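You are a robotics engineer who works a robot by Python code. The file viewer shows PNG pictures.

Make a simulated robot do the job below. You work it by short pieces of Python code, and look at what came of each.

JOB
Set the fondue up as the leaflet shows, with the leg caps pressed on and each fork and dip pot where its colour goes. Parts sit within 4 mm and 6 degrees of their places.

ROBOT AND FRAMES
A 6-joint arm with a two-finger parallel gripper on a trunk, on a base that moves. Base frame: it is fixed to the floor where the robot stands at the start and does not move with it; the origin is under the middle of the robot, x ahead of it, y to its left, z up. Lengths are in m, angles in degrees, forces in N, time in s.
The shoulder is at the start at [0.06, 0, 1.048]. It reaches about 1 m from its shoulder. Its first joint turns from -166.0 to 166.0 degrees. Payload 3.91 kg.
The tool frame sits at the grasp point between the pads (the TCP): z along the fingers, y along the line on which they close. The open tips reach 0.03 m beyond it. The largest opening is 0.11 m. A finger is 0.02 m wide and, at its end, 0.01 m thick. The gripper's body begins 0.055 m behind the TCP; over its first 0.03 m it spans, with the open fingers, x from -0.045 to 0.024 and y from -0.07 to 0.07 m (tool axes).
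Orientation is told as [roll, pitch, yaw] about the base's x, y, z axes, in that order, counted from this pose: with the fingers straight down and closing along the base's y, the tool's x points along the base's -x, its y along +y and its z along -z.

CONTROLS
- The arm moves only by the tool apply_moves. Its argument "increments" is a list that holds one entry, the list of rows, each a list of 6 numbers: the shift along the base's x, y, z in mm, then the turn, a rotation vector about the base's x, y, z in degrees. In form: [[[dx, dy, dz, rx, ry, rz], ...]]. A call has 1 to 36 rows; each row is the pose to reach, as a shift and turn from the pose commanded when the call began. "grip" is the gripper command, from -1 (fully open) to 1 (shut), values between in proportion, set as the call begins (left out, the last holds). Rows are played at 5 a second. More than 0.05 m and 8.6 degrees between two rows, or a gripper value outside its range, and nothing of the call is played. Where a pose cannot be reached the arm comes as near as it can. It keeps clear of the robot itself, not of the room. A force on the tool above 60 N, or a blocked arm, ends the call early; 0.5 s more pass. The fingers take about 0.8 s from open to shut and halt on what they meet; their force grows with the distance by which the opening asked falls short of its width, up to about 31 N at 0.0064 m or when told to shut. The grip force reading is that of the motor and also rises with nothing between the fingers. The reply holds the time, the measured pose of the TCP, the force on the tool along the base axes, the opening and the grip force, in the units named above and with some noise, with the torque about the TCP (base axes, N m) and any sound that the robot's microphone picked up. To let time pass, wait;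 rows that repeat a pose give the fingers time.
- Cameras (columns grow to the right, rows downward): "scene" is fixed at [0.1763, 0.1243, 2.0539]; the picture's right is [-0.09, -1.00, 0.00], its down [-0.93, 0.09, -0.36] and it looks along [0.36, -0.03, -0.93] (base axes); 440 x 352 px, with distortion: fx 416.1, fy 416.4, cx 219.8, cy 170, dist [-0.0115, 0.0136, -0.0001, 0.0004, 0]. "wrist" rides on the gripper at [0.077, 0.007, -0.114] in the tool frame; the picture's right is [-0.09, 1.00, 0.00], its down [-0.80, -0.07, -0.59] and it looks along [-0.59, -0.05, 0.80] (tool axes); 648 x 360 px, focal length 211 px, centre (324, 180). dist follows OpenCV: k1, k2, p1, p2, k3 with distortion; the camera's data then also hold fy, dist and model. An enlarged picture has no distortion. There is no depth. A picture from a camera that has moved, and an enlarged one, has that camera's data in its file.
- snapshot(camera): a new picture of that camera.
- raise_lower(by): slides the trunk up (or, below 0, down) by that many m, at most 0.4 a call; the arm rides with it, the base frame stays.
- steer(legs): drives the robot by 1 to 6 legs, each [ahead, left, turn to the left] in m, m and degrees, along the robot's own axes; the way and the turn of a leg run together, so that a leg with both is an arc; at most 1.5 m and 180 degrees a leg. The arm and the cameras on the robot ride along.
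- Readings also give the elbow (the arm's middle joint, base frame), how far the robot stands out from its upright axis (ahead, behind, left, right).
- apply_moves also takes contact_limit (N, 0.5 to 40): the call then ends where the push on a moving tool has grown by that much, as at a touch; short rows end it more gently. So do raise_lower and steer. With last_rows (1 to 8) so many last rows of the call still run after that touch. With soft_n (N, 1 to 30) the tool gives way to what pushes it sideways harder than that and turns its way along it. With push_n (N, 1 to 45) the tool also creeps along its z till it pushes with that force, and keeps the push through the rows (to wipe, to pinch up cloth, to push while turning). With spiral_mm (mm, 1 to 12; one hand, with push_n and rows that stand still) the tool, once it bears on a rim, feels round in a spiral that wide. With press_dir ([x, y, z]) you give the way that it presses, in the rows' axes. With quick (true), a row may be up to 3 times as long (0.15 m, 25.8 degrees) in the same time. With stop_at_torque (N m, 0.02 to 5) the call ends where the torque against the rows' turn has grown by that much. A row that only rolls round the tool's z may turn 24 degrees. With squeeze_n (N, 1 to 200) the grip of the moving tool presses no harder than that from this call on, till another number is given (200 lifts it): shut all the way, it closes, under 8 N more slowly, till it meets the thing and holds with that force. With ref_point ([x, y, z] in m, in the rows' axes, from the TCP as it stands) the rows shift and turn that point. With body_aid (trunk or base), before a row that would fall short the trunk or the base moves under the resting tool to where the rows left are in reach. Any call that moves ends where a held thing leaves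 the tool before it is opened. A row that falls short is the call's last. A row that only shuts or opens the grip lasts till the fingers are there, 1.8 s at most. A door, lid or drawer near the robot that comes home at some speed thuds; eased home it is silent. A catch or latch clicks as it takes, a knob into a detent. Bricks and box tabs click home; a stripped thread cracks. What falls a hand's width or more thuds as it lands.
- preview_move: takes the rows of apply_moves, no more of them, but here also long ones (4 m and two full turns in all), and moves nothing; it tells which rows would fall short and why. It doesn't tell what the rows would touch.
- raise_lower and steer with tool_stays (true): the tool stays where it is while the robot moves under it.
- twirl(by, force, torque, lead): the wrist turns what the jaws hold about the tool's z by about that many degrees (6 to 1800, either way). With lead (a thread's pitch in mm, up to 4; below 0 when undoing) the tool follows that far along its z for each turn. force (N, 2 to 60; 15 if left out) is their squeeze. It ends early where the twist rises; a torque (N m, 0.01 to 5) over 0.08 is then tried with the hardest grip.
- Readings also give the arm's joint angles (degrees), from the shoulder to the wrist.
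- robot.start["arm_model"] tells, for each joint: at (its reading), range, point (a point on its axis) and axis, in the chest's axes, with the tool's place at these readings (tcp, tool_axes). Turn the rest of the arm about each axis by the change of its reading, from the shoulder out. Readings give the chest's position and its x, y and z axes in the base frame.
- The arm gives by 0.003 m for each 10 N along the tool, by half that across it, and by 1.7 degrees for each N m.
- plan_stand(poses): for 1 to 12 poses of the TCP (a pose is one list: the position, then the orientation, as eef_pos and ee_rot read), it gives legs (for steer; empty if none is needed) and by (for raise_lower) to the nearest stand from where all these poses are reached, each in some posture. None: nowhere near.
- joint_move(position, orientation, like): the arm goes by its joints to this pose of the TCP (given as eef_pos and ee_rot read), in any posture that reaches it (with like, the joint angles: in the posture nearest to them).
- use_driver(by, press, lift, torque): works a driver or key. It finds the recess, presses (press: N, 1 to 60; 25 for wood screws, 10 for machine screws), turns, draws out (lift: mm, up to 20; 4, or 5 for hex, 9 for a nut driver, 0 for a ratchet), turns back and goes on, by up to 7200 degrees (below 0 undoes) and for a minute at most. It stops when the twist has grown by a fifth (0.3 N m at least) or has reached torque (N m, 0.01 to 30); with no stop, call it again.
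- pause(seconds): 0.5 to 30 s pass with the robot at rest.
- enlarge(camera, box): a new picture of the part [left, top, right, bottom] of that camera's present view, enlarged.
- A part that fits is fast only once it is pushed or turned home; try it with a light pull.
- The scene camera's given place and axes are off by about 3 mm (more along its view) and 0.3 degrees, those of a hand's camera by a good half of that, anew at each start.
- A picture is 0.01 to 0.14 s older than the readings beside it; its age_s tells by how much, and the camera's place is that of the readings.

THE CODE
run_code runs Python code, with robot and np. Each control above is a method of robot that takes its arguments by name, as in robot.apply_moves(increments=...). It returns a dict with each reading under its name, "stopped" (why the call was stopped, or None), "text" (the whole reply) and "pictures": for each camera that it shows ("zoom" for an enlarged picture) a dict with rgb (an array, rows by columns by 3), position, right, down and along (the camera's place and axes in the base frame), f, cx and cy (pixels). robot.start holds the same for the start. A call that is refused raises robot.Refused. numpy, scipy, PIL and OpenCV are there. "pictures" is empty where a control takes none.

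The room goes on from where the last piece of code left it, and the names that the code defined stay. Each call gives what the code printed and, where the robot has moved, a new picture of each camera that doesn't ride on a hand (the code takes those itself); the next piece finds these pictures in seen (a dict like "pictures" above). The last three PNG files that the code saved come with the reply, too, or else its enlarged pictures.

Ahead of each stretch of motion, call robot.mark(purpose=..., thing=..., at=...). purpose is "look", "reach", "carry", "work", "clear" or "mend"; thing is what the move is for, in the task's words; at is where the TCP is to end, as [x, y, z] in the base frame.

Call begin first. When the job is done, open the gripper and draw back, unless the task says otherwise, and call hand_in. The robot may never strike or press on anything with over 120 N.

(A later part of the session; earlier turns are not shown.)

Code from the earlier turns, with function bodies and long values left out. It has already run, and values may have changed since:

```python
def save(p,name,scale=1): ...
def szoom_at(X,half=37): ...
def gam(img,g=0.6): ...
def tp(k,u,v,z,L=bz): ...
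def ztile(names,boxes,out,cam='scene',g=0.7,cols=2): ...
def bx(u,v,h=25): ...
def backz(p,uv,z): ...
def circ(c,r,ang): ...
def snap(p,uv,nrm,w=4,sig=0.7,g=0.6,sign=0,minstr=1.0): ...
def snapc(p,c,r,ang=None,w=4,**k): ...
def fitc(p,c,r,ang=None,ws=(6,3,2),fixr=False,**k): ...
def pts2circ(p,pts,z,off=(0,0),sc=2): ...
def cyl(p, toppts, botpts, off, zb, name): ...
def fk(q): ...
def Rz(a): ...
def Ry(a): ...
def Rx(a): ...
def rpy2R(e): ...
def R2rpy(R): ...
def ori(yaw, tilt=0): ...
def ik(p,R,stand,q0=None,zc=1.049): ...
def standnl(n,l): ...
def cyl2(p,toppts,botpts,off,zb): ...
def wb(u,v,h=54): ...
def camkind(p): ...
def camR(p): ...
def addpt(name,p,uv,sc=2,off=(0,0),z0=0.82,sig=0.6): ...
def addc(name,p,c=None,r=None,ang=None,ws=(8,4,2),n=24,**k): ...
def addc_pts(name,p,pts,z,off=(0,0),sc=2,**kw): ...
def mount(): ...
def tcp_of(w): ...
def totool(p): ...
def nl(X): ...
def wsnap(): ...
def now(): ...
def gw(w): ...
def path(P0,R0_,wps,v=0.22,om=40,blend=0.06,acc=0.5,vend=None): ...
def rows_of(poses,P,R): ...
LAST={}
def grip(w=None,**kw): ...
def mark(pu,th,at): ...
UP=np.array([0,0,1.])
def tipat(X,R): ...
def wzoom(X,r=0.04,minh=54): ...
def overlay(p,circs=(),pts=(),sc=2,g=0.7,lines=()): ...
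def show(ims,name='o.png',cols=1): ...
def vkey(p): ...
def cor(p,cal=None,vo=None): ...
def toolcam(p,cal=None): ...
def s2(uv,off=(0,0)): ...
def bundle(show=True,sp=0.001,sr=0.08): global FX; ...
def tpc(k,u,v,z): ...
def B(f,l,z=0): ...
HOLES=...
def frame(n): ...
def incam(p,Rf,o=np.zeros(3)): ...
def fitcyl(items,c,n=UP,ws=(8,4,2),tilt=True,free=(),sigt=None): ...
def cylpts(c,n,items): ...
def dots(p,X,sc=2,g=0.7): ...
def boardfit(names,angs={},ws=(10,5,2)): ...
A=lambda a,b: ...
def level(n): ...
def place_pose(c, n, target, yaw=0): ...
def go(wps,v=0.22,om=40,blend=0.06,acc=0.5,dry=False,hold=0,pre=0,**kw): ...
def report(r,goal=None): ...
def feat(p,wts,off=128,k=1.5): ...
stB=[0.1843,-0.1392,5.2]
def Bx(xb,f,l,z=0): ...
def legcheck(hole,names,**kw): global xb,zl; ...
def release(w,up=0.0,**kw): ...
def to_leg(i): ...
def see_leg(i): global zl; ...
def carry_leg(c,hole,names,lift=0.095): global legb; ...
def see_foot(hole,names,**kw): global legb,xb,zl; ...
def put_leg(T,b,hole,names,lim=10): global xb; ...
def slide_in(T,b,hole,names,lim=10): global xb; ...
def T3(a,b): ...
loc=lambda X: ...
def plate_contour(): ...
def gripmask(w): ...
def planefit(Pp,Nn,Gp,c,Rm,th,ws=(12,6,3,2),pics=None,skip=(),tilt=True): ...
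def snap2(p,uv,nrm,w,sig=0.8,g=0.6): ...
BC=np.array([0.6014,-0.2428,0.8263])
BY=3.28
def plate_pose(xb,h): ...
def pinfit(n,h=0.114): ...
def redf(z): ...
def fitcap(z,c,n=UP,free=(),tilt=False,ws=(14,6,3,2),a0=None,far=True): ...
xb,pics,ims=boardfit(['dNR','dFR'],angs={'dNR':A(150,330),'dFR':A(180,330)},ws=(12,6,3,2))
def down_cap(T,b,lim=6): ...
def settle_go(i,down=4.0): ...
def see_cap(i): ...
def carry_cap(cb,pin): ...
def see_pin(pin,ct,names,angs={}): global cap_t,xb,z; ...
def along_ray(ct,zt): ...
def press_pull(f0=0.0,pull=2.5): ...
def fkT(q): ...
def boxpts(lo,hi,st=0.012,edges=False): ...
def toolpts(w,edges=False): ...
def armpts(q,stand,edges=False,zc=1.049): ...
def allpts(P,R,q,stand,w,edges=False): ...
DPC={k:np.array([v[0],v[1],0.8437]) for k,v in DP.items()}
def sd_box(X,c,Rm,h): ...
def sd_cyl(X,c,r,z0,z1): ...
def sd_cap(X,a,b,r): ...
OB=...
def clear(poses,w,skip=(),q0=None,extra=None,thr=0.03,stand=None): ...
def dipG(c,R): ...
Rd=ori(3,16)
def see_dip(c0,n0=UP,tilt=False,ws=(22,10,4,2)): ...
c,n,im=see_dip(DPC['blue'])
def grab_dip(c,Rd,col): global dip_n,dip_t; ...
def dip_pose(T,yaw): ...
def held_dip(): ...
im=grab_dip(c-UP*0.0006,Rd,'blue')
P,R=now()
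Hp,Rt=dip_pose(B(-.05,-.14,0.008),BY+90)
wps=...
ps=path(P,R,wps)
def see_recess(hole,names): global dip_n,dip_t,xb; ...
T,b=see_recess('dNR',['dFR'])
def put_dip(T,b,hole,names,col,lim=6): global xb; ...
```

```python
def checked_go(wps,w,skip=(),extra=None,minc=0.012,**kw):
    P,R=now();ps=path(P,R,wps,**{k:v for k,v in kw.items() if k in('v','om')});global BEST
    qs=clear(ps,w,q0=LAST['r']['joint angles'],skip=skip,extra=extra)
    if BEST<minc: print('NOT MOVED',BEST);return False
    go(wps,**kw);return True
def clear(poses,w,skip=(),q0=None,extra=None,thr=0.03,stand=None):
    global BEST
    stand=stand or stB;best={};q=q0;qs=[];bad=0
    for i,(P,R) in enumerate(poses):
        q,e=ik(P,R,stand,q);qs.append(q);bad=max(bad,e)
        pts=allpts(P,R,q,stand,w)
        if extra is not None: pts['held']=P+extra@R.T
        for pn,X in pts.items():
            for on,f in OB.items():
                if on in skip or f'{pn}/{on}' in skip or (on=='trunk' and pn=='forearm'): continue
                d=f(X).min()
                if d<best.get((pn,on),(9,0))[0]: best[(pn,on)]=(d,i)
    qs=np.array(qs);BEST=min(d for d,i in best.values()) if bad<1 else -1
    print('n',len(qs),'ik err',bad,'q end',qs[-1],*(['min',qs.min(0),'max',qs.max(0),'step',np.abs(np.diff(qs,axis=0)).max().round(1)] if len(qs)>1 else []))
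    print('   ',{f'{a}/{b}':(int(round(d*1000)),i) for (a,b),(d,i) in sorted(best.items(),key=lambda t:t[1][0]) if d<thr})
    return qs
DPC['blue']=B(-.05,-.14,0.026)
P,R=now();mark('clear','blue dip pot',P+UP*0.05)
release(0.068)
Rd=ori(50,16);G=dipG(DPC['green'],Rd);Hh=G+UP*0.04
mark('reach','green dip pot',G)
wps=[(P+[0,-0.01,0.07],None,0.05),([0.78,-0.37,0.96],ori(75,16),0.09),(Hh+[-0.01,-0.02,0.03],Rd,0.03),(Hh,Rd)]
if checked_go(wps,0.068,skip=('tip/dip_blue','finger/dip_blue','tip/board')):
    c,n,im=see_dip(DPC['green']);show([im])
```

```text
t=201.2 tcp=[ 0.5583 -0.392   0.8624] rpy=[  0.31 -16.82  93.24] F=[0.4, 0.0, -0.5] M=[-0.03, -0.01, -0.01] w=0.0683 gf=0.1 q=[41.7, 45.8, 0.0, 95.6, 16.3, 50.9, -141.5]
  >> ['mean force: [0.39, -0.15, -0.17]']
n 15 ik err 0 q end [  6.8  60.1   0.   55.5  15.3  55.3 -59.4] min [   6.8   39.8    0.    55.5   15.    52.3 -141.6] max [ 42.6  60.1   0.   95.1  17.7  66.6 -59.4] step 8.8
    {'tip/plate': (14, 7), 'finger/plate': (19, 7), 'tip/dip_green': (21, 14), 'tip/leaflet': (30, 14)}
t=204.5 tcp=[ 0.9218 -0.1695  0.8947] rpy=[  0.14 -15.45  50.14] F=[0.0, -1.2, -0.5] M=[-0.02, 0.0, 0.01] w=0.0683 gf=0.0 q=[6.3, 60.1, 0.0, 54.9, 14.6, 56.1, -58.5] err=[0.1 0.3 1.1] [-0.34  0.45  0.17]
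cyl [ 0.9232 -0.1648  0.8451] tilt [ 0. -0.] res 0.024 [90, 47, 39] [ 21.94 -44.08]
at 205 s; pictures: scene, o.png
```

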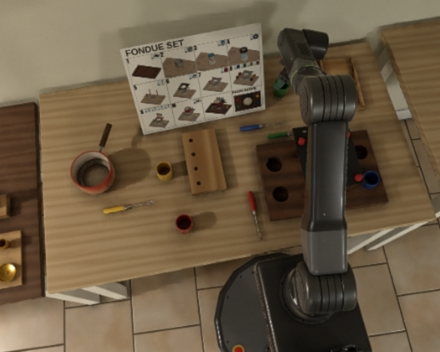

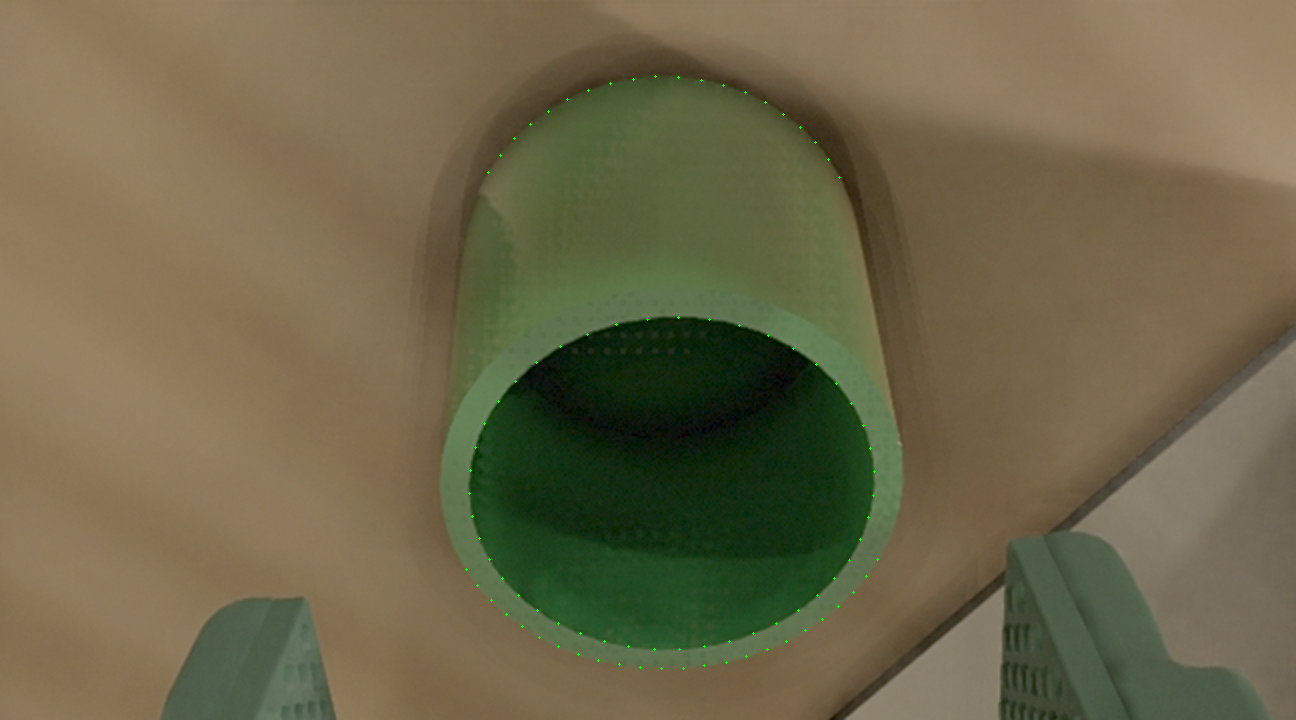

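```python
im=grab_dip(c-UP*0.0006,Rd,'green')
P,R=now();Hp,Rt=dip_pose(B(-.05,.14,0.009),BY-90)
wps=[(P+[-0.015,-0.005,0.09],None,0.04),([0.78,-0.10,0.97],Rz(-45)@R,0.07),(Hp+[0.05,0.035,0.06],Rt,0.04),(Hp+UP*0.025,Rt,0.02),(Hp,Rt)]
mark('carry','green dip pot',Hp-UP*0.027)
if checked_go(wps,0.05,extra=held_dip(),skip=('dip_green','held/table','held/board','tip/table'),minc=0.02):
    T,b=see_recess('dNL',['dFL'])
```

```text
t=205.7 tcp=[ 0.921  -0.1685  0.8535] rpy=[  0.07 -16.19  50.08] F=[0.1, 0.7, -0.1] M=[0.02, 0.0, 0.0] w=0.0683 gf=0.1 q=[6.5, 63.1, 0.0, 56.0, 16.1, 51.7, -60.5] err=[ 1.4  0.5 -0.9] [ 0.19 -0.07  0.1 ]
t=207.1 tcp=[ 0.9196 -0.17    0.854 ] rpy=[ -0.21 -16.33  50.18] F=[-0.6, 0.1, 0.4] M=[-0.01, -0.03, 0.01] w=0.0491 gf=18.1 q=[6.5, 62.9, 0.0, 56.4, 16.3, 51.4, -60.7]
  >> ['mean force: [-0.06, 0.03, 0.26]']
cyl [ 0.924  -0.1651  0.8447] tilt [0.06 0.18] res 0.033 [90, 47, 40] []
in tool [-3.6688 -0.1514 10.732 ]
n 24 ik err 0 q end [-22.2  34.7   0.  126.4 -31.4  29.6 143. ] min [-23.9  29.4   0.   56.8 -31.4  29.6 -61. ] max [  7.1  62.2   0.  126.4  16.3  55.9 143. ] step 13.7
    {'tip/plate': (25, 12)}
t=212.5 tcp=[ 0.542  -0.0993  0.8886] rpy=[ -0.18 -16.21 -86.75] F=[-0.1, -0.2, -0.6] M=[0.0, -0.02, -0.03] w=0.049 gf=17.2 q=[-22.5, 34.4, 0.0, 126.0, -30.3, 30.0, 142.0] err=[-1.3  0.   0. ] [ 0.29  0.06 -0.08]
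cyl [ 0.5421 -0.1055  0.8795] tilt [ 0.14 -0.33] res 0.051 [89, 47, 40] []
board [ 0.6008 -0.2433  0.8263  3.2007] d [-0.56 -0.53  0.  ] -0.08 res 0.093
foot-recess [-1.07  1.05  9.17]
at 213 s; pictures: scene, o.png, o2.png
```

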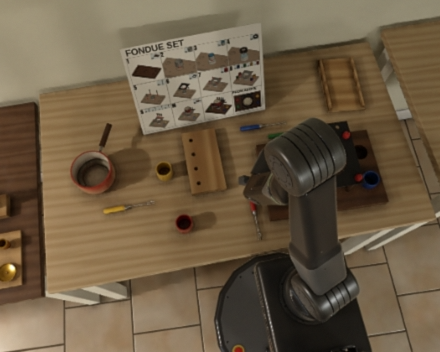

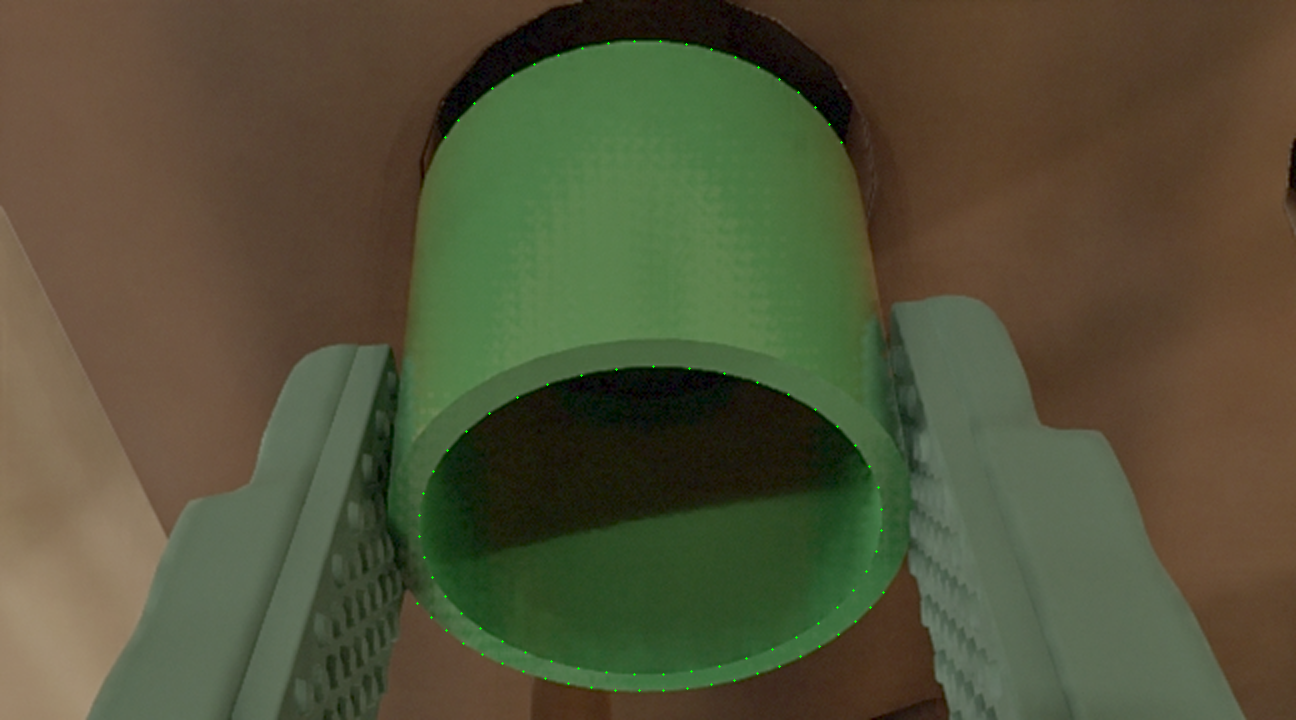

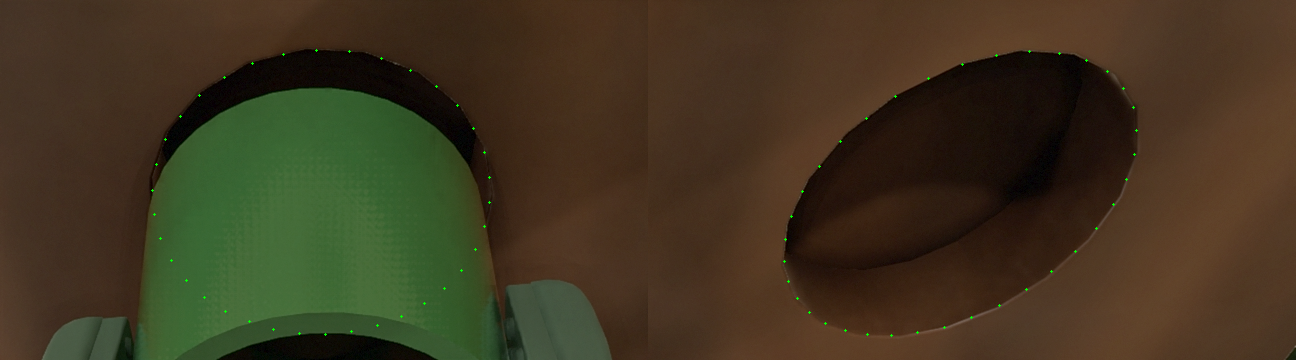

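```python
put_dip(T,b,'dNL',['dFL'],'green')
```

```text
t=214.2 tcp=[ 0.5437 -0.0993  0.8763] rpy=[ -0.44 -16.17 -86.66] F=[-0.7, 1.1, -0.5] M=[0.0, 0.07, -0.01] w=0.049 gf=17.8 q=[-22.1, 36.6, 0.0, 126.0, -32.3, 28.2, 144.0]
  >> ["stopped in row 6: the force on the tool changed by as much as was asked; the commanded pose now lies on the row's line, as far along as the tool got"]
foot by reading [ 0.4  1.1 -3.1]
at 214 s; pictures: scene, o.png
```

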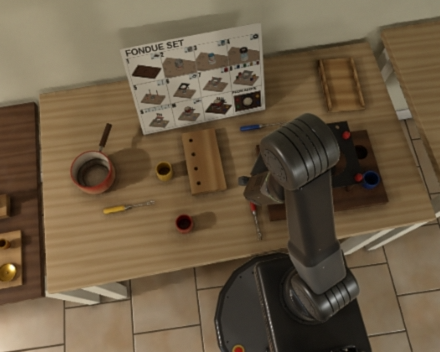

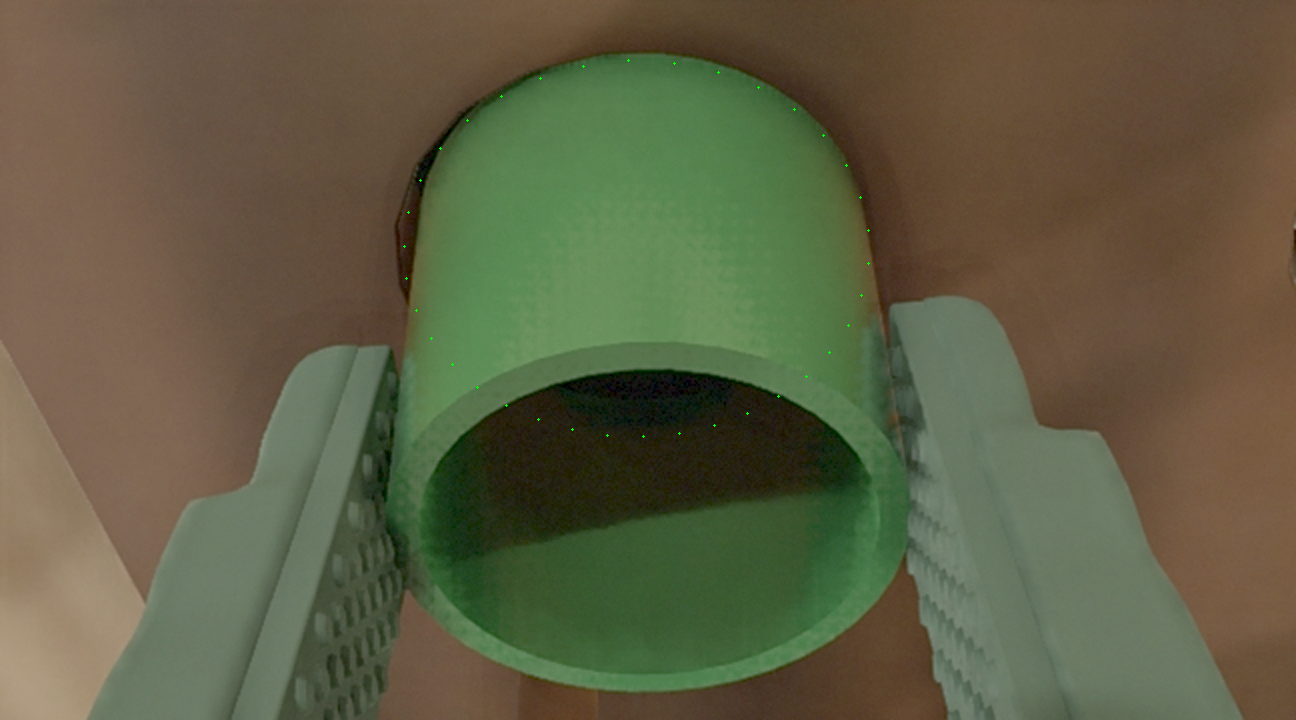

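```python
P,R=now()
z=wzoom(P+R@dip_t-UP*0.012,0.048)
c,n,it=fitcyl([[z,0,0.0219,A(20,160)],[z,0,0.025,A(200,340)],[z,0,0.025,A(40,140)]],P+R@dip_t,R@dip_n,ws=(5,3,2),sigt=0.05)
xb,pics,ims=boardfit(['dFL'],ws=(14,7,3,2));Tn=Bx(xb,.05,.14)+Rz(BY)@[-.1,0,0]
print('foot-recess',(c-0.044*n-Tn)*1000)
show([dots(z,np.vstack([cylpts(c,n,it),circ(Tn,0.026,A(0,180))]),g=0.5)])
```

```text
cyl [ 0.5437 -0.1055  0.8673] tilt [-0.02 -0.28] res 0.022 [47, 47, 33] []
board [ 0.6077 -0.2455  0.8248  6.1065] d [ 6.33 -2.71 -1.51] 2.83 res 0.095
foot-recess [ 1.0444  1.4017 -1.4447]
at 214 s; pictures: o.png
```

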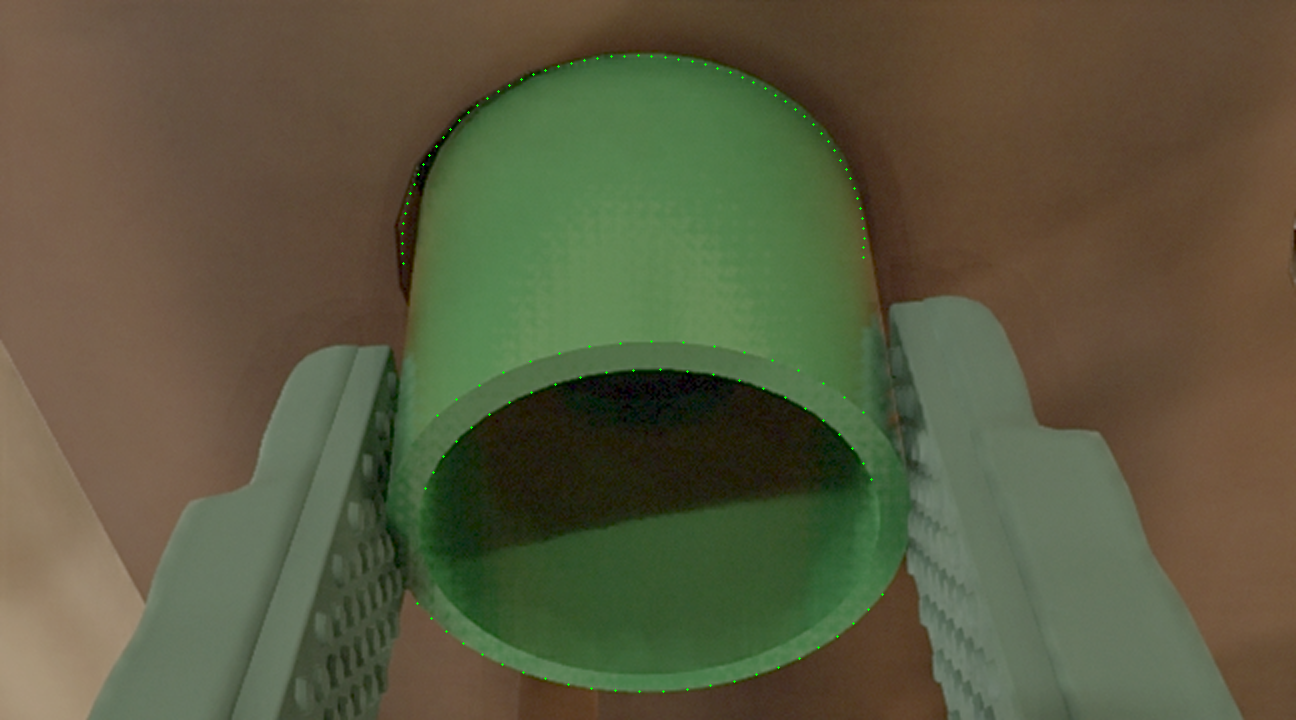

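```python
P,R=now()
rows=[[-0.8,-0.9,z,0,0,0] for z in (0,-3,-8,-13,-17,-20)]
report(robot.apply_moves(increments=[[[float(x) for x in r] for r in rows]],contact_limit=6))
P,R=now();print((P+R@dip_t-0.044*(R@dip_n)-Tn)*1000)
z=wzoom(P+R@dip_t-UP*0.012,0.048);show([overlay(z,[np.r_[Tn,0.026]],g=0.5,sc=1)])
```

```text
t=216.0 tcp=[ 0.5432 -0.0997  0.8622] rpy=[ -0.37 -16.31 -86.6 ] F=[0.3, 0.4, 0.8] M=[0.01, 0.03, -0.03] w=0.049 gf=17.7 q=[-21.5, 39.5, 0.0, 127.2, -37.6, 24.7, 149.2]
  >> ["stopped in row 6: the force on the tool changed by as much as was asked; the commanded pose now lies on the row's line, as far along as the tool got"]
[  0.3539   0.9512 -15.7032]
at 216 s; pictures: scene, o.png
```

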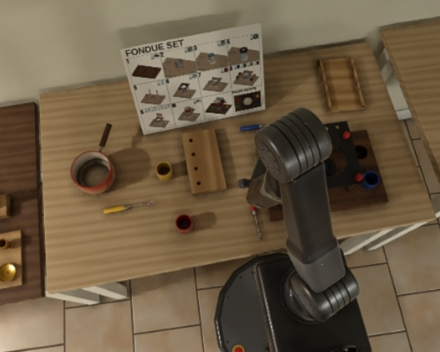

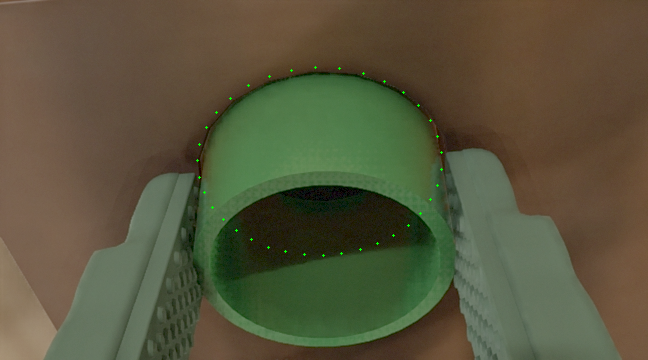

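```python
DPC['green']=B(-.05,.14,0.026)
P,R=now();mark('clear','green dip pot',P+UP*0.05)
release(0.068)
Rd=ori(0,14);G=dipG(DPC['yellow'],Rd);Hh=G+UP*0.04
mark('reach','yellow dip pot',G)
wps=[(P+[0,0.012,0.07],None,0.05),(Hh+[-0.005,-0.03,0.04],Rd,0.04),(Hh,Rd)]
if checked_go(wps,0.068,skip=('tip/dip_green','finger/dip_green','tip/board'),minc=0.018):
    c,n,im=see_dip(DPC['yellow']);show([im])
```

```text
t=216.9 tcp=[ 0.5433 -0.0992  0.8616] rpy=[ -0.4  -16.35 -86.66] F=[0.0, 0.4, 0.4] M=[0.01, 0.0, 0.02] w=0.0684 gf=0.1 q=[-21.4, 39.6, 0.0, 127.2, -37.6, 24.7, 149.1]
  >> ['mean force: [-0.17, 0.42, 0.89]']
n 16 ik err 0 q end [-48.6  48.5   0.   87.4 -18.8  37.2  68.1] min [-48.6  28.3   0.   87.4 -34.7  26.5  67.3] max [-22.   48.5   0.  126.9 -18.2  39.6 146.6] step 8.6
    {'tip/dip_yellow': (21, 15)}
t=221.1 tcp=[0.6489 0.2476 0.8935] rpy=[  0.31 -14.01  -0.35] F=[0.2, -0.4, 1.0] M=[0.0, 0.0, 0.01] w=0.0684 gf=0.1 q=[-48.5, 48.3, 0.0, 87.3, -18.4, 37.1, 68.0] err=[-0.8 -2.2 -0.3] [ 0.3  -0.01 -0.28]
cyl [0.6546 0.2477 0.8441] tilt [0. 0.] res 0.028 [90, 47, 40] [ 21.96 -44.17]
at 221 s; pictures: scene, o.png
```

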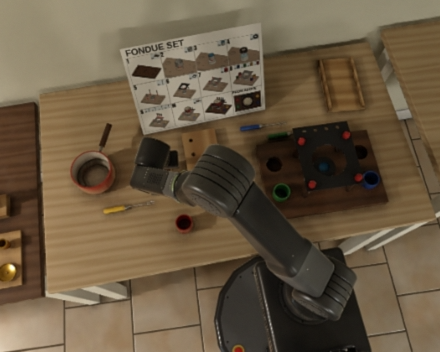

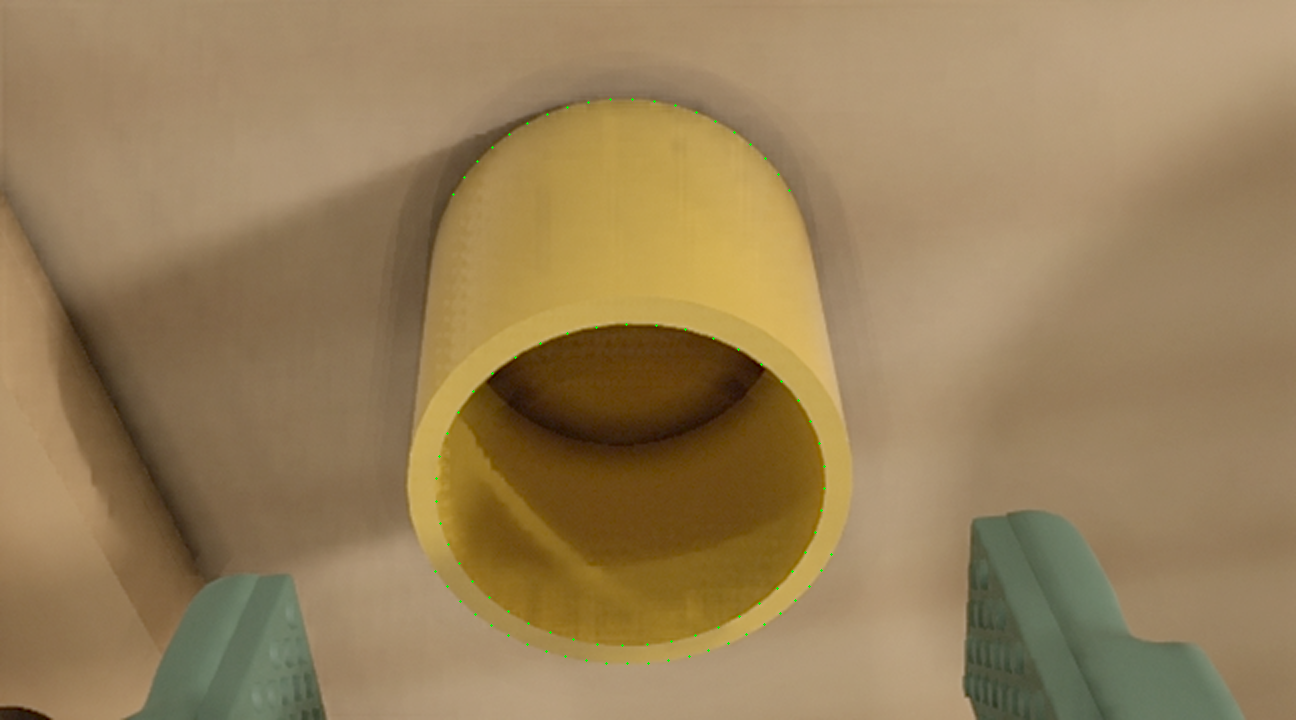

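```python
im=grab_dip(c-UP*0.0003,Rd,'yellow')
P,R=now();Hp,Rt=dip_pose(B(.05,-.14,0.008),BY+90)
wps=[(P+[0,-0.01,0.10],None,0.06),([0.65,-0.08,1.04],Rz(35)@R,0.1),(Hp+[0,-0.015,0.155],Rt,0.05),(Hp+[0,-0.004,0.03],Rt,0.02),(Hp,Rt)]
mark('carry','yellow dip pot',Hp-UP*0.026)
if checked_go(wps,0.05,extra=held_dip(),skip=('dip_yellow','held/table','held/board','tip/table'),minc=0.02):
    T,b=see_recess('dFR',[]) if False else (None,None)
    save(LAST['w'],'w.png',1.5)
```

```text
t=222.1 tcp=[0.652  0.249  0.8532] rpy=[ -0.35 -13.92   0.28] F=[0.5, 0.6, 0.5] M=[0.0, 0.06, -0.01] w=0.0684 gf=0.0 q=[-48.3, 52.7, 0.0, 87.6, -20.7, 33.1, 69.9] err=[ 2.3  1.3 -0.7] [-0.34  0.08  0.19]
t=223.8 tcp=[0.6505 0.2486 0.8539] rpy=[ -0.2  -13.99   0.18] F=[-0.5, 0.0, 0.6] M=[0.02, 0.01, -0.01] w=0.0483 gf=18.0 q=[-48.3, 52.7, 0.0, 87.7, -20.9, 32.9, 70.2]
  >> ['mean force: [-0.4, 0.21, 0.08]']
cyl [0.6542 0.2484 0.8445] tilt [0.43 0.02] res 0.028 [89, 46, 40] []
in tool [-1.295  -0.1994 10.0687]
n 23 ik err 0 q end [  34.1   48.     0.    83.5   14.7   57.1 -131.1] min [ -48.4   18.3    0.    78.3  -20.6   33.6 -131.1] max [ 35.   51.6   0.  104.5  16.   74.4  70. ] step 16.0
    {'tip/board': (30, 22)}
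t=229.6 tcp=[ 0.6613 -0.3838  0.8863] rpy=[ -0.05 -14.68  93.34] F=[1.4, -0.3, 0.0] M=[-0.05, 0.03, -0.01] w=0.0483 gf=17.8 q=[33.6, 47.8, 0.0, 83.1, 14.6, 57.8, -130.6] err=[ 1.9 -0.3 -1.4] [0.25 0.14 0.05]
at 230 s; pictures: scene, w.png
```

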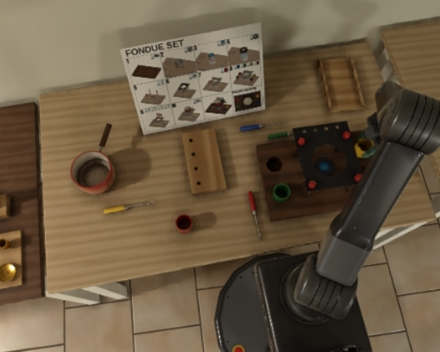

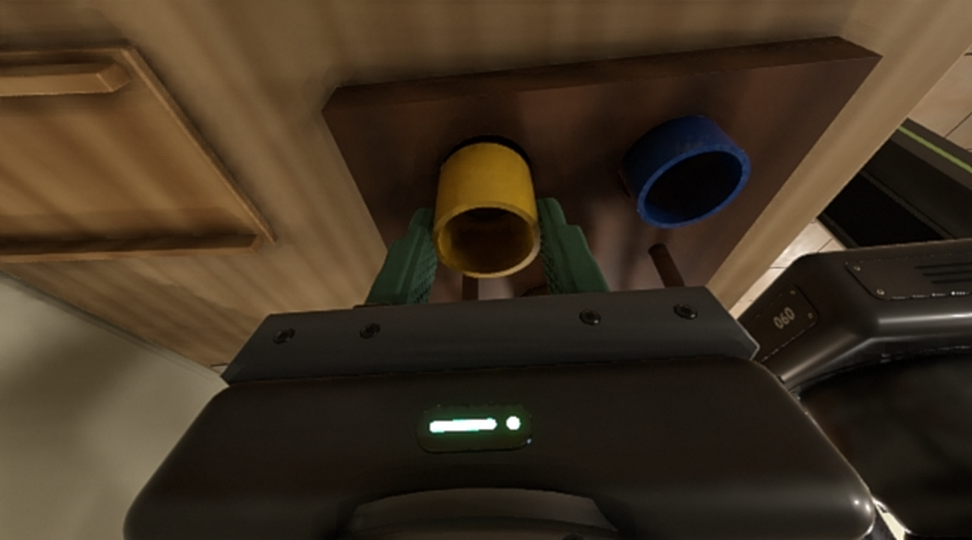

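```python
def board_contour(hole,side):
    Pp=[];Nn=[];Gp=[];f,l,_=HOLES[hole]
    for a in np.radians(np.arange(-60,61,4.)+90*side): Pp.append([f+.026*np.cos(a),l+.026*np.sin(a)]);Nn.append([-np.cos(a),-np.sin(a)]);Gp.append(0)
    for t in np.linspace(.105,.18,16)*side: Pp+=[[.125,t],[-.125,t]];Nn+=[[1,0],[-1,0]];Gp+=[1,2]
    return np.array(Pp),np.array(Nn,float),np.array(Gp)
def see_recess2(hole,side):
    global xb,dip_t,dip_n
    P,R=now()
    c,n,im=see_dip(P+R@dip_t,R@dip_n,tilt=True,ws=(6,4,2));dip_t=R.T@(c-P);dip_n=R.T@n
    bc,bR,Xs,pics=planefit(*board_contour(hole,side),BC.copy(),Rz(BY),0.0,tilt=False,ws=(12,6,3,2))
    T=bc+bR@[*HOLES[hole][:2],0];b=c-0.044*n;print('foot-recess',((b-T)*1000).round(2))
    show([im]);show([dots(p,Xs,sc=1,g=0.5) for p,_ in pics[:6]],'o2.png',2);return T,b
T,b=see_recess2('dFR',-1)
```

```text
cyl [ 0.6613 -0.3801  0.8771] tilt [ 0.21 -0.11] res 0.045 [90, 47, 40] []
plate [ 0.6022 -0.2414  0.8241] yaw 3.24 tilt [-0.  0.] {0: 0.5, 1: 0.1, 2: 0.1}
foot-recess [ 1.06 -1.68  8.98]
at 230 s; pictures: o.png, o2.png
```

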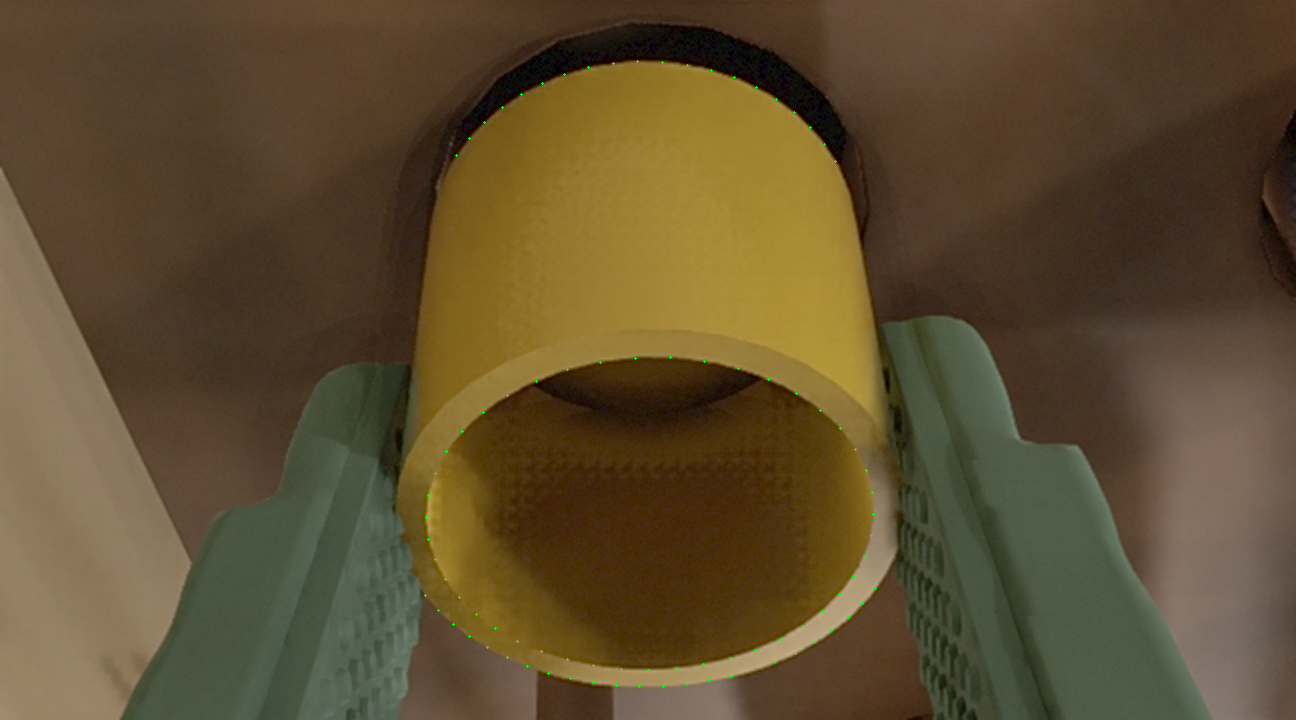

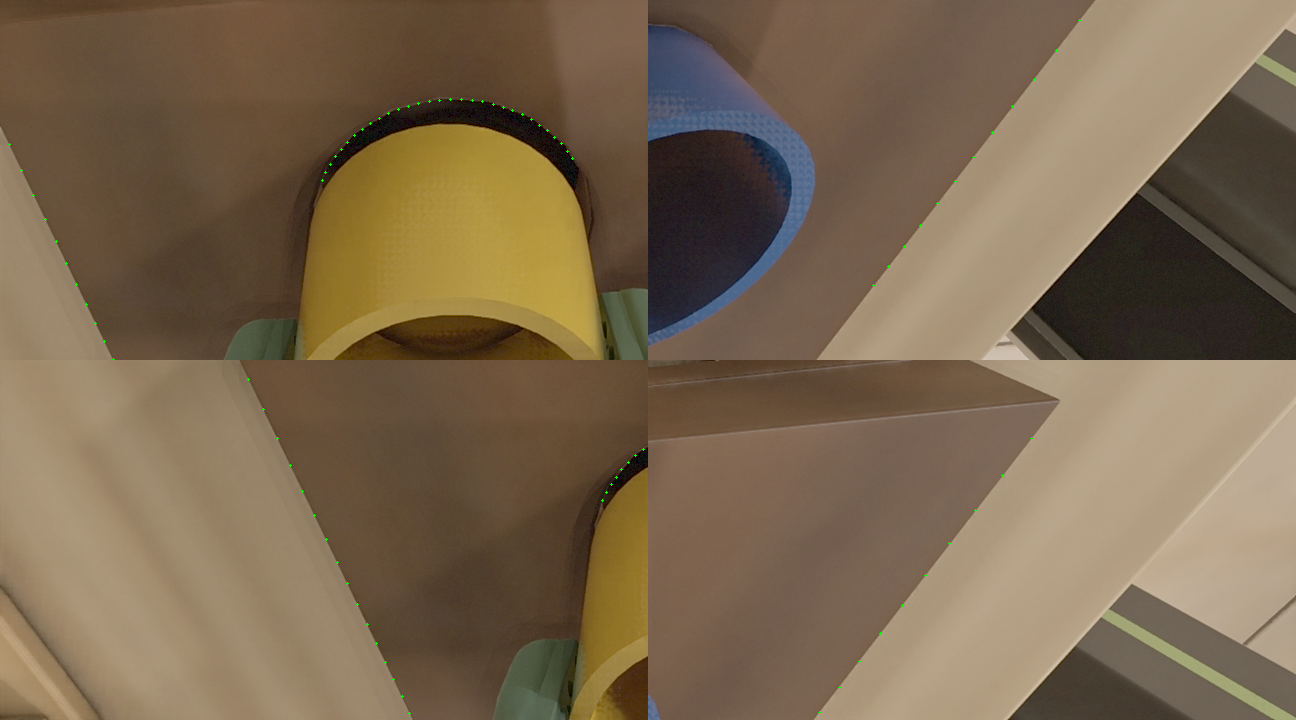

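```python
put_dip(T,b,'dFR',[],'yellow',lim=8)
```

```text
t=231.8 tcp=[ 0.659  -0.3815  0.862 ] rpy=[  0.09 -14.73  93.33] F=[-1.0, 0.7, -0.5] M=[-0.03, 0.01, 0.02] w=0.0483 gf=18.1 q=[33.5, 50.3, 0.0, 84.0, 15.2, 54.5, -131.5]
  >> ["stopped in row 9: the force on the tool changed by as much as was asked; the commanded pose now lies on the row's line, as far along as the tool got"]
foot by reading [ -1.3   0.6 -15.3]
at 232 s; pictures: scene, o.png
```

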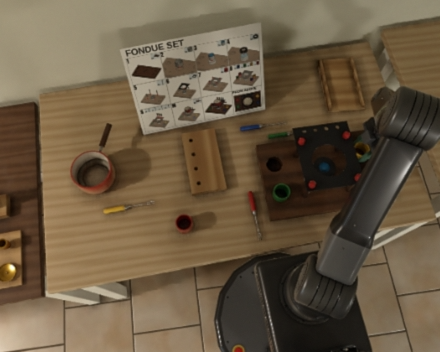

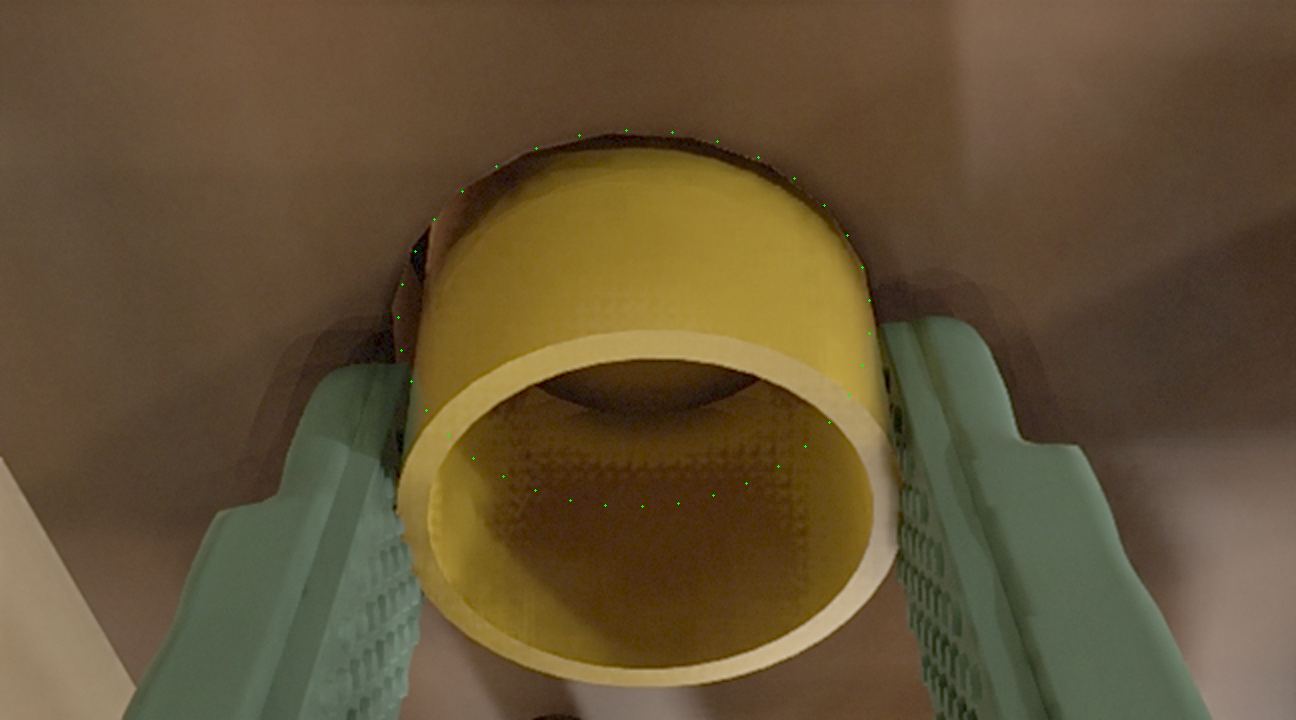

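```python
DPC['yellow']=B(.05,-.14,0.026)
P,R=now();mark('clear','yellow dip pot',P+UP*0.05)
release(0.068)
Rd=ori(-35,14);G=dipG(DPC['red'],Rd);Hh=G+UP*0.04
mark('reach','red dip pot',G)
wps=[(P+[0,-0.012,0.15],None,0.05),([0.60,-0.08,1.02],ori(30,10),0.1),(Hh+[0,-0.01,0.04],Rd,0.04),(Hh,Rd)]
if checked_go(wps,0.068,skip=('tip/dip_yellow','finger/dip_yellow','tip/board'),minc=0.018):
    c,n,im=see_dip(DPC['red']);show([im])
```

```text
t=232.7 tcp=[ 0.6583 -0.3821  0.8618] rpy=[  0.14 -14.86  93.3 ] F=[0.5, -0.1, 0.7] M=[0.02, 0.01, -0.02] w=0.0684 gf=0.0 q=[33.5, 50.4, 0.0, 83.8, 15.2, 54.7, -131.5]
  >> ['mean force: [-0.26, -0.03, -0.01]']
n 23 ik err 0 q end [-65.6  39.6   0.  108.6 -22.3  37.7 124.3] min [ -65.6   14.7    0.    80.   -22.3   34.8 -131.8] max [ 34.7  49.8   0.  119.6  15.2  70.5 124.3] step 19.9
    {'tip/dip_red': (21, 22), 'finger/dip_blue': (26, 0), 'body/plate': (29, 0), 'tip/dip_blue': (30, 0)}
t=238.4 tcp=[0.4752 0.2008 0.8917] rpy=[ -0.22 -13.5  -35.08] F=[-0.6, 0.6, -0.1] M=[-0.01, 0.05, -0.02] w=0.0684 gf=0.1 q=[-65.2, 39.7, 0.0, 108.1, -21.5, 37.8, 123.0] err=[ 1.   0.1 -2.1] [ 0.11  0.53 -0.13]
cyl [0.4794 0.1972 0.843 ] tilt [0. 0.] res 0.024 [88, 47, 39] [ 22.01 -44.46]
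at 238 s; pictures: scene, o.png
```

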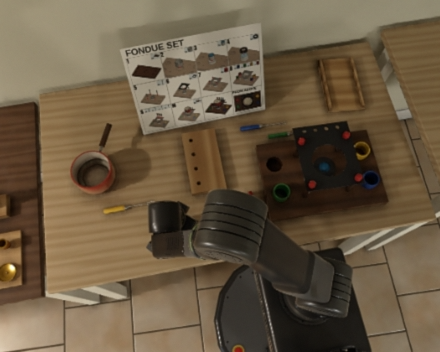

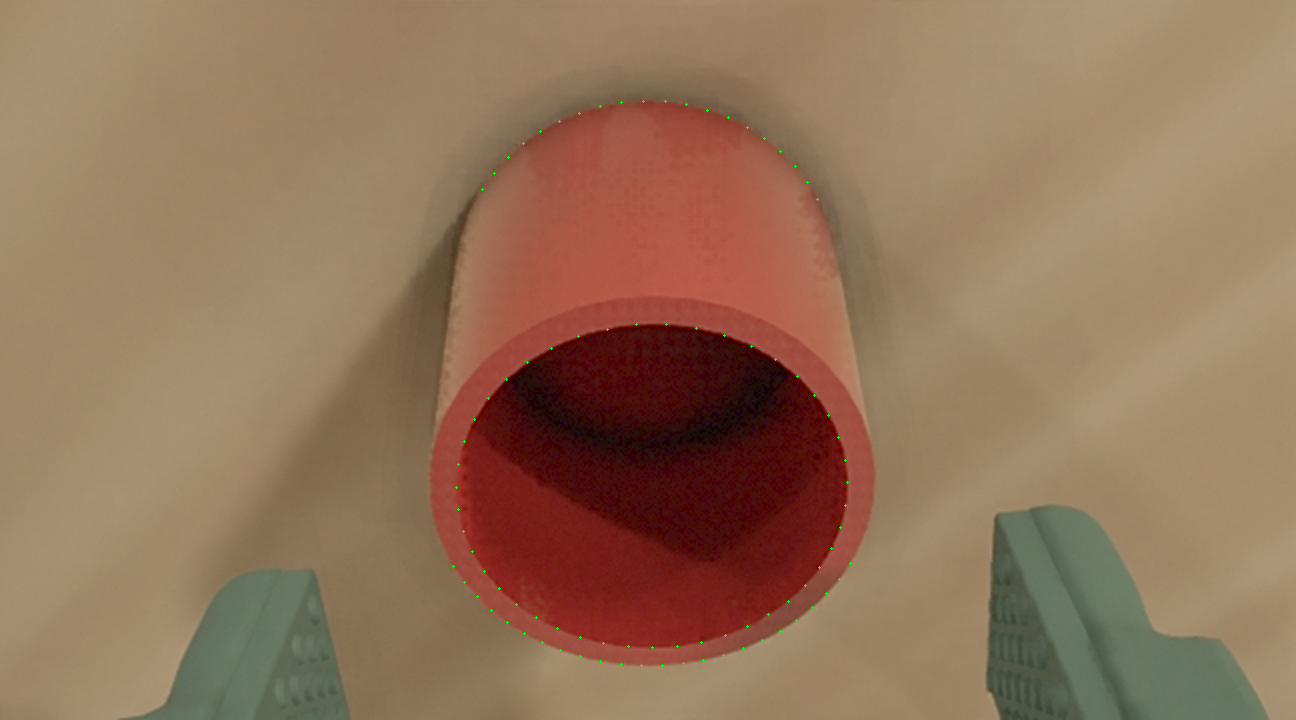

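```python
im=grab_dip(c,Rd,'red')
P,R=now();Hp,Rt=dip_pose(B(.05,.14,0.008),BY-90)
wps=[(P+[0.005,-0.01,0.075],None,0.05),(Hp+[0,0.02,0.04],Rt,0.035),(Hp,Rt)]
mark('carry','red dip pot',Hp-UP*0.026)
if checked_go(wps,0.05,extra=held_dip(),skip=('dip_red','held/table','held/board','tip/table'),minc=0.018):
    T,b=see_recess2('dFL',1)
```

```text
t=239.3 tcp=[0.4734 0.2011 0.8551] rpy=[ -0.1  -14.1  -35.12] F=[-0.1, 1.0, -0.3] M=[0.01, -0.01, 0.0] w=0.0684 gf=0.0 q=[-65.3, 44.8, 0.0, 109.4, -26.0, 32.2, 128.3] err=[-2.  1.  2.] [-0.14 -0.03 -0.15]
t=241.1 tcp=[0.4744 0.2012 0.8557] rpy=[ -0.16 -14.1  -35.03] F=[-0.1, -0.2, 1.5] M=[-0.05, -0.01, 0.0] w=0.0487 gf=18.2 q=[-65.3, 44.8, 0.0, 109.2, -25.8, 32.5, 128.1]
  >> ['mean force: [0.05, -0.15, 0.47]']
cyl [0.4794 0.1974 0.8443] tilt [ 0.11 -0.14] res 0.024 [90, 47, 39] []
in tool [-3.2937 -0.2092 12.6405]
n 13 ik err 0 q end [-16.   40.1   0.  108.9 -22.3  37.7 126.4] min [-65.3  32.2   0.  107.8 -25.   33.5 122.2] max [-16.   43.7   0.  112.7 -19.2  43.9 127.4] step 6.4
    {}
t=244.8 tcp=[ 0.6425 -0.094   0.8906] rpy=[  0.01 -14.5  -86.29] F=[1.0, -0.6, -0.7] M=[0.01, 0.01, 0.01] w=0.0487 gf=18.3 q=[-16.3, 40.0, 0.0, 109.0, -22.9, 37.6, 126.7] err=[-0.7 -0.2  0.9] [-0.23 -0.23  0.44]
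cyl [ 0.6428 -0.1001  0.8795] tilt [-0.19  0.2 ] res 0.049 [88, 47, 40] []
plate [ 0.6012 -0.2429  0.828 ] yaw 3.27 tilt [0. 0.] {0: 0.4, 1: 0.1, 2: 0.1}
foot-recess [-0.2   0.03  7.54]
at 245 s; pictures: scene, o.png, o2.png
```

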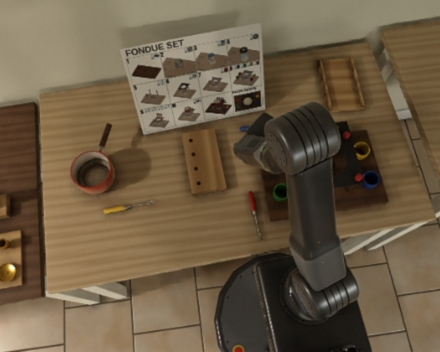

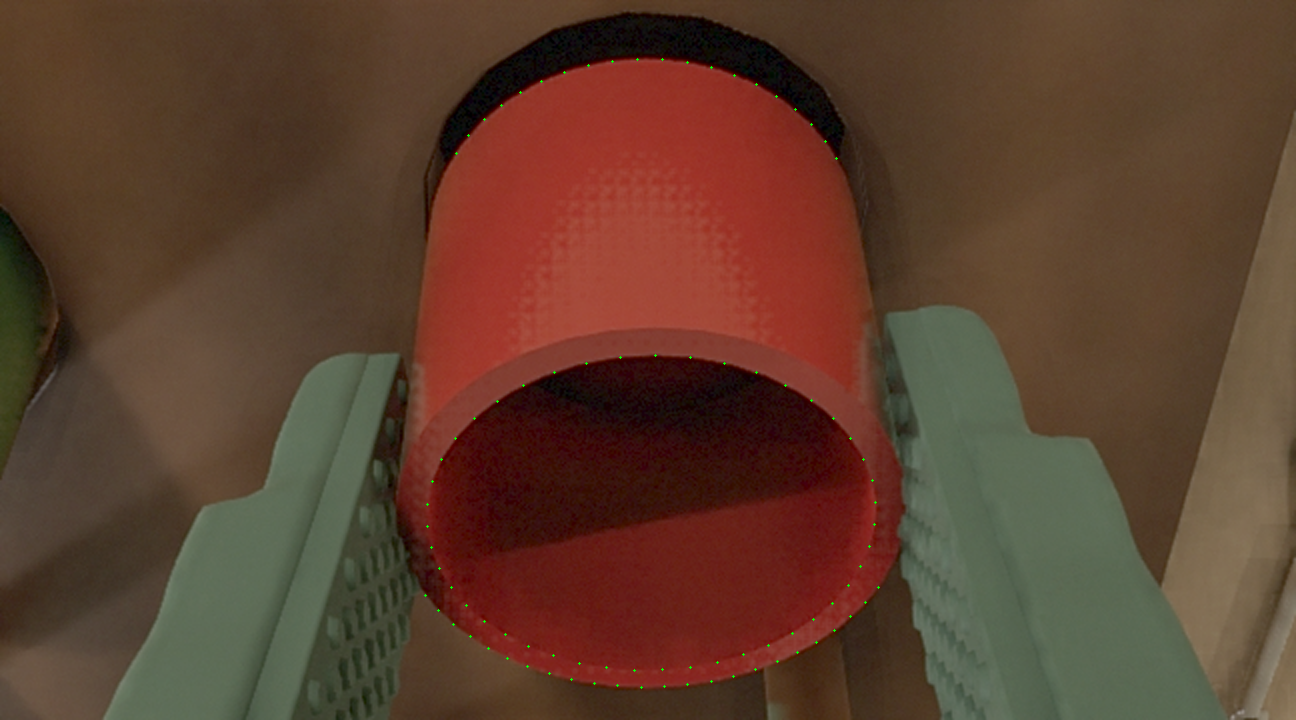

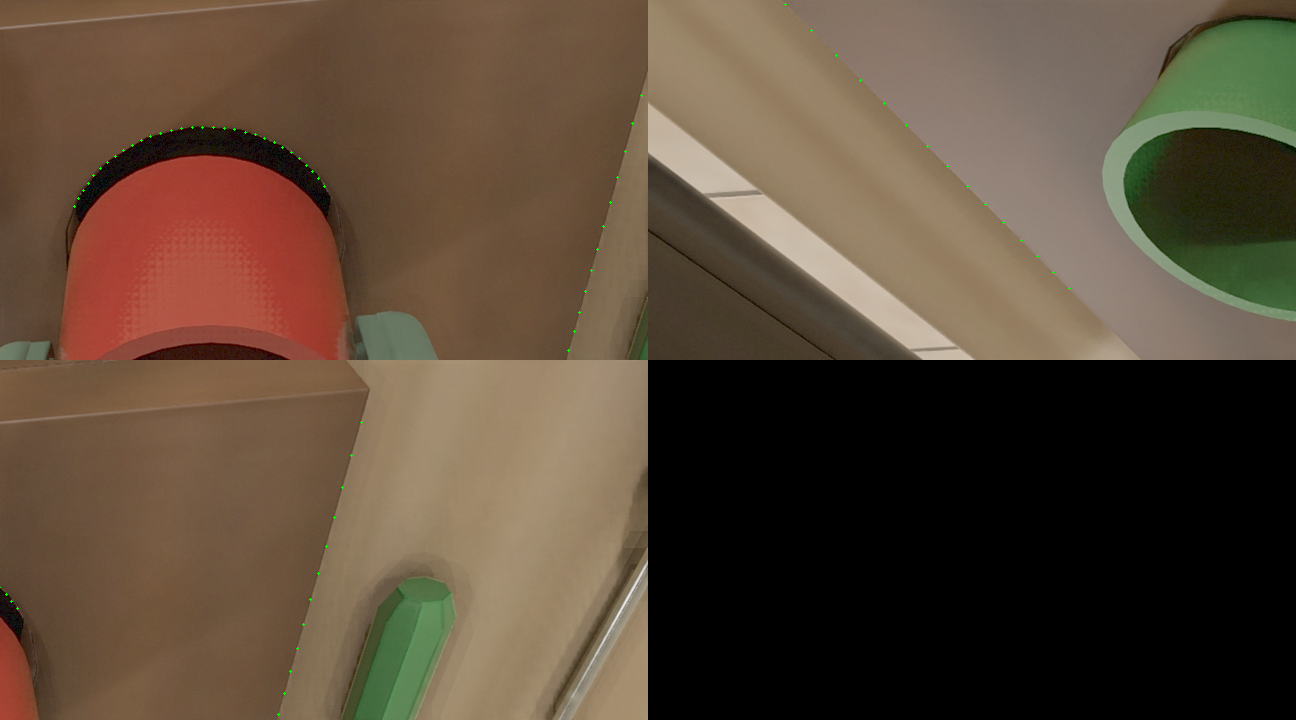

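```python
put_dip(T+[0,-0.0003,0],b,'dFL',[],'red',lim=8)
DPC['red']=B(.05,.14,0.026)
ztile(['fy','fr'],[bx(129,207,31),bx(255,215,34)],'b.png')
```

```text
t=247.3 tcp=[ 0.6423 -0.0942  0.8636] rpy=[ -0.06 -14.49 -86.38] F=[0.3, 0.1, -0.6] M=[0.02, 0.01, 0.0] w=0.0487 gf=18.3 q=[-16.1, 43.5, 0.0, 109.6, -25.2, 33.8, 129.4]
  >> ["stopped in row 9: the force on the tool changed by as much as was asked; the commanded pose now lies on the row's line, as far along as the tool got"]
foot by reading [ -0.5   0.1 -19.5]
at 247 s; pictures: scene, o.png, b.png
```

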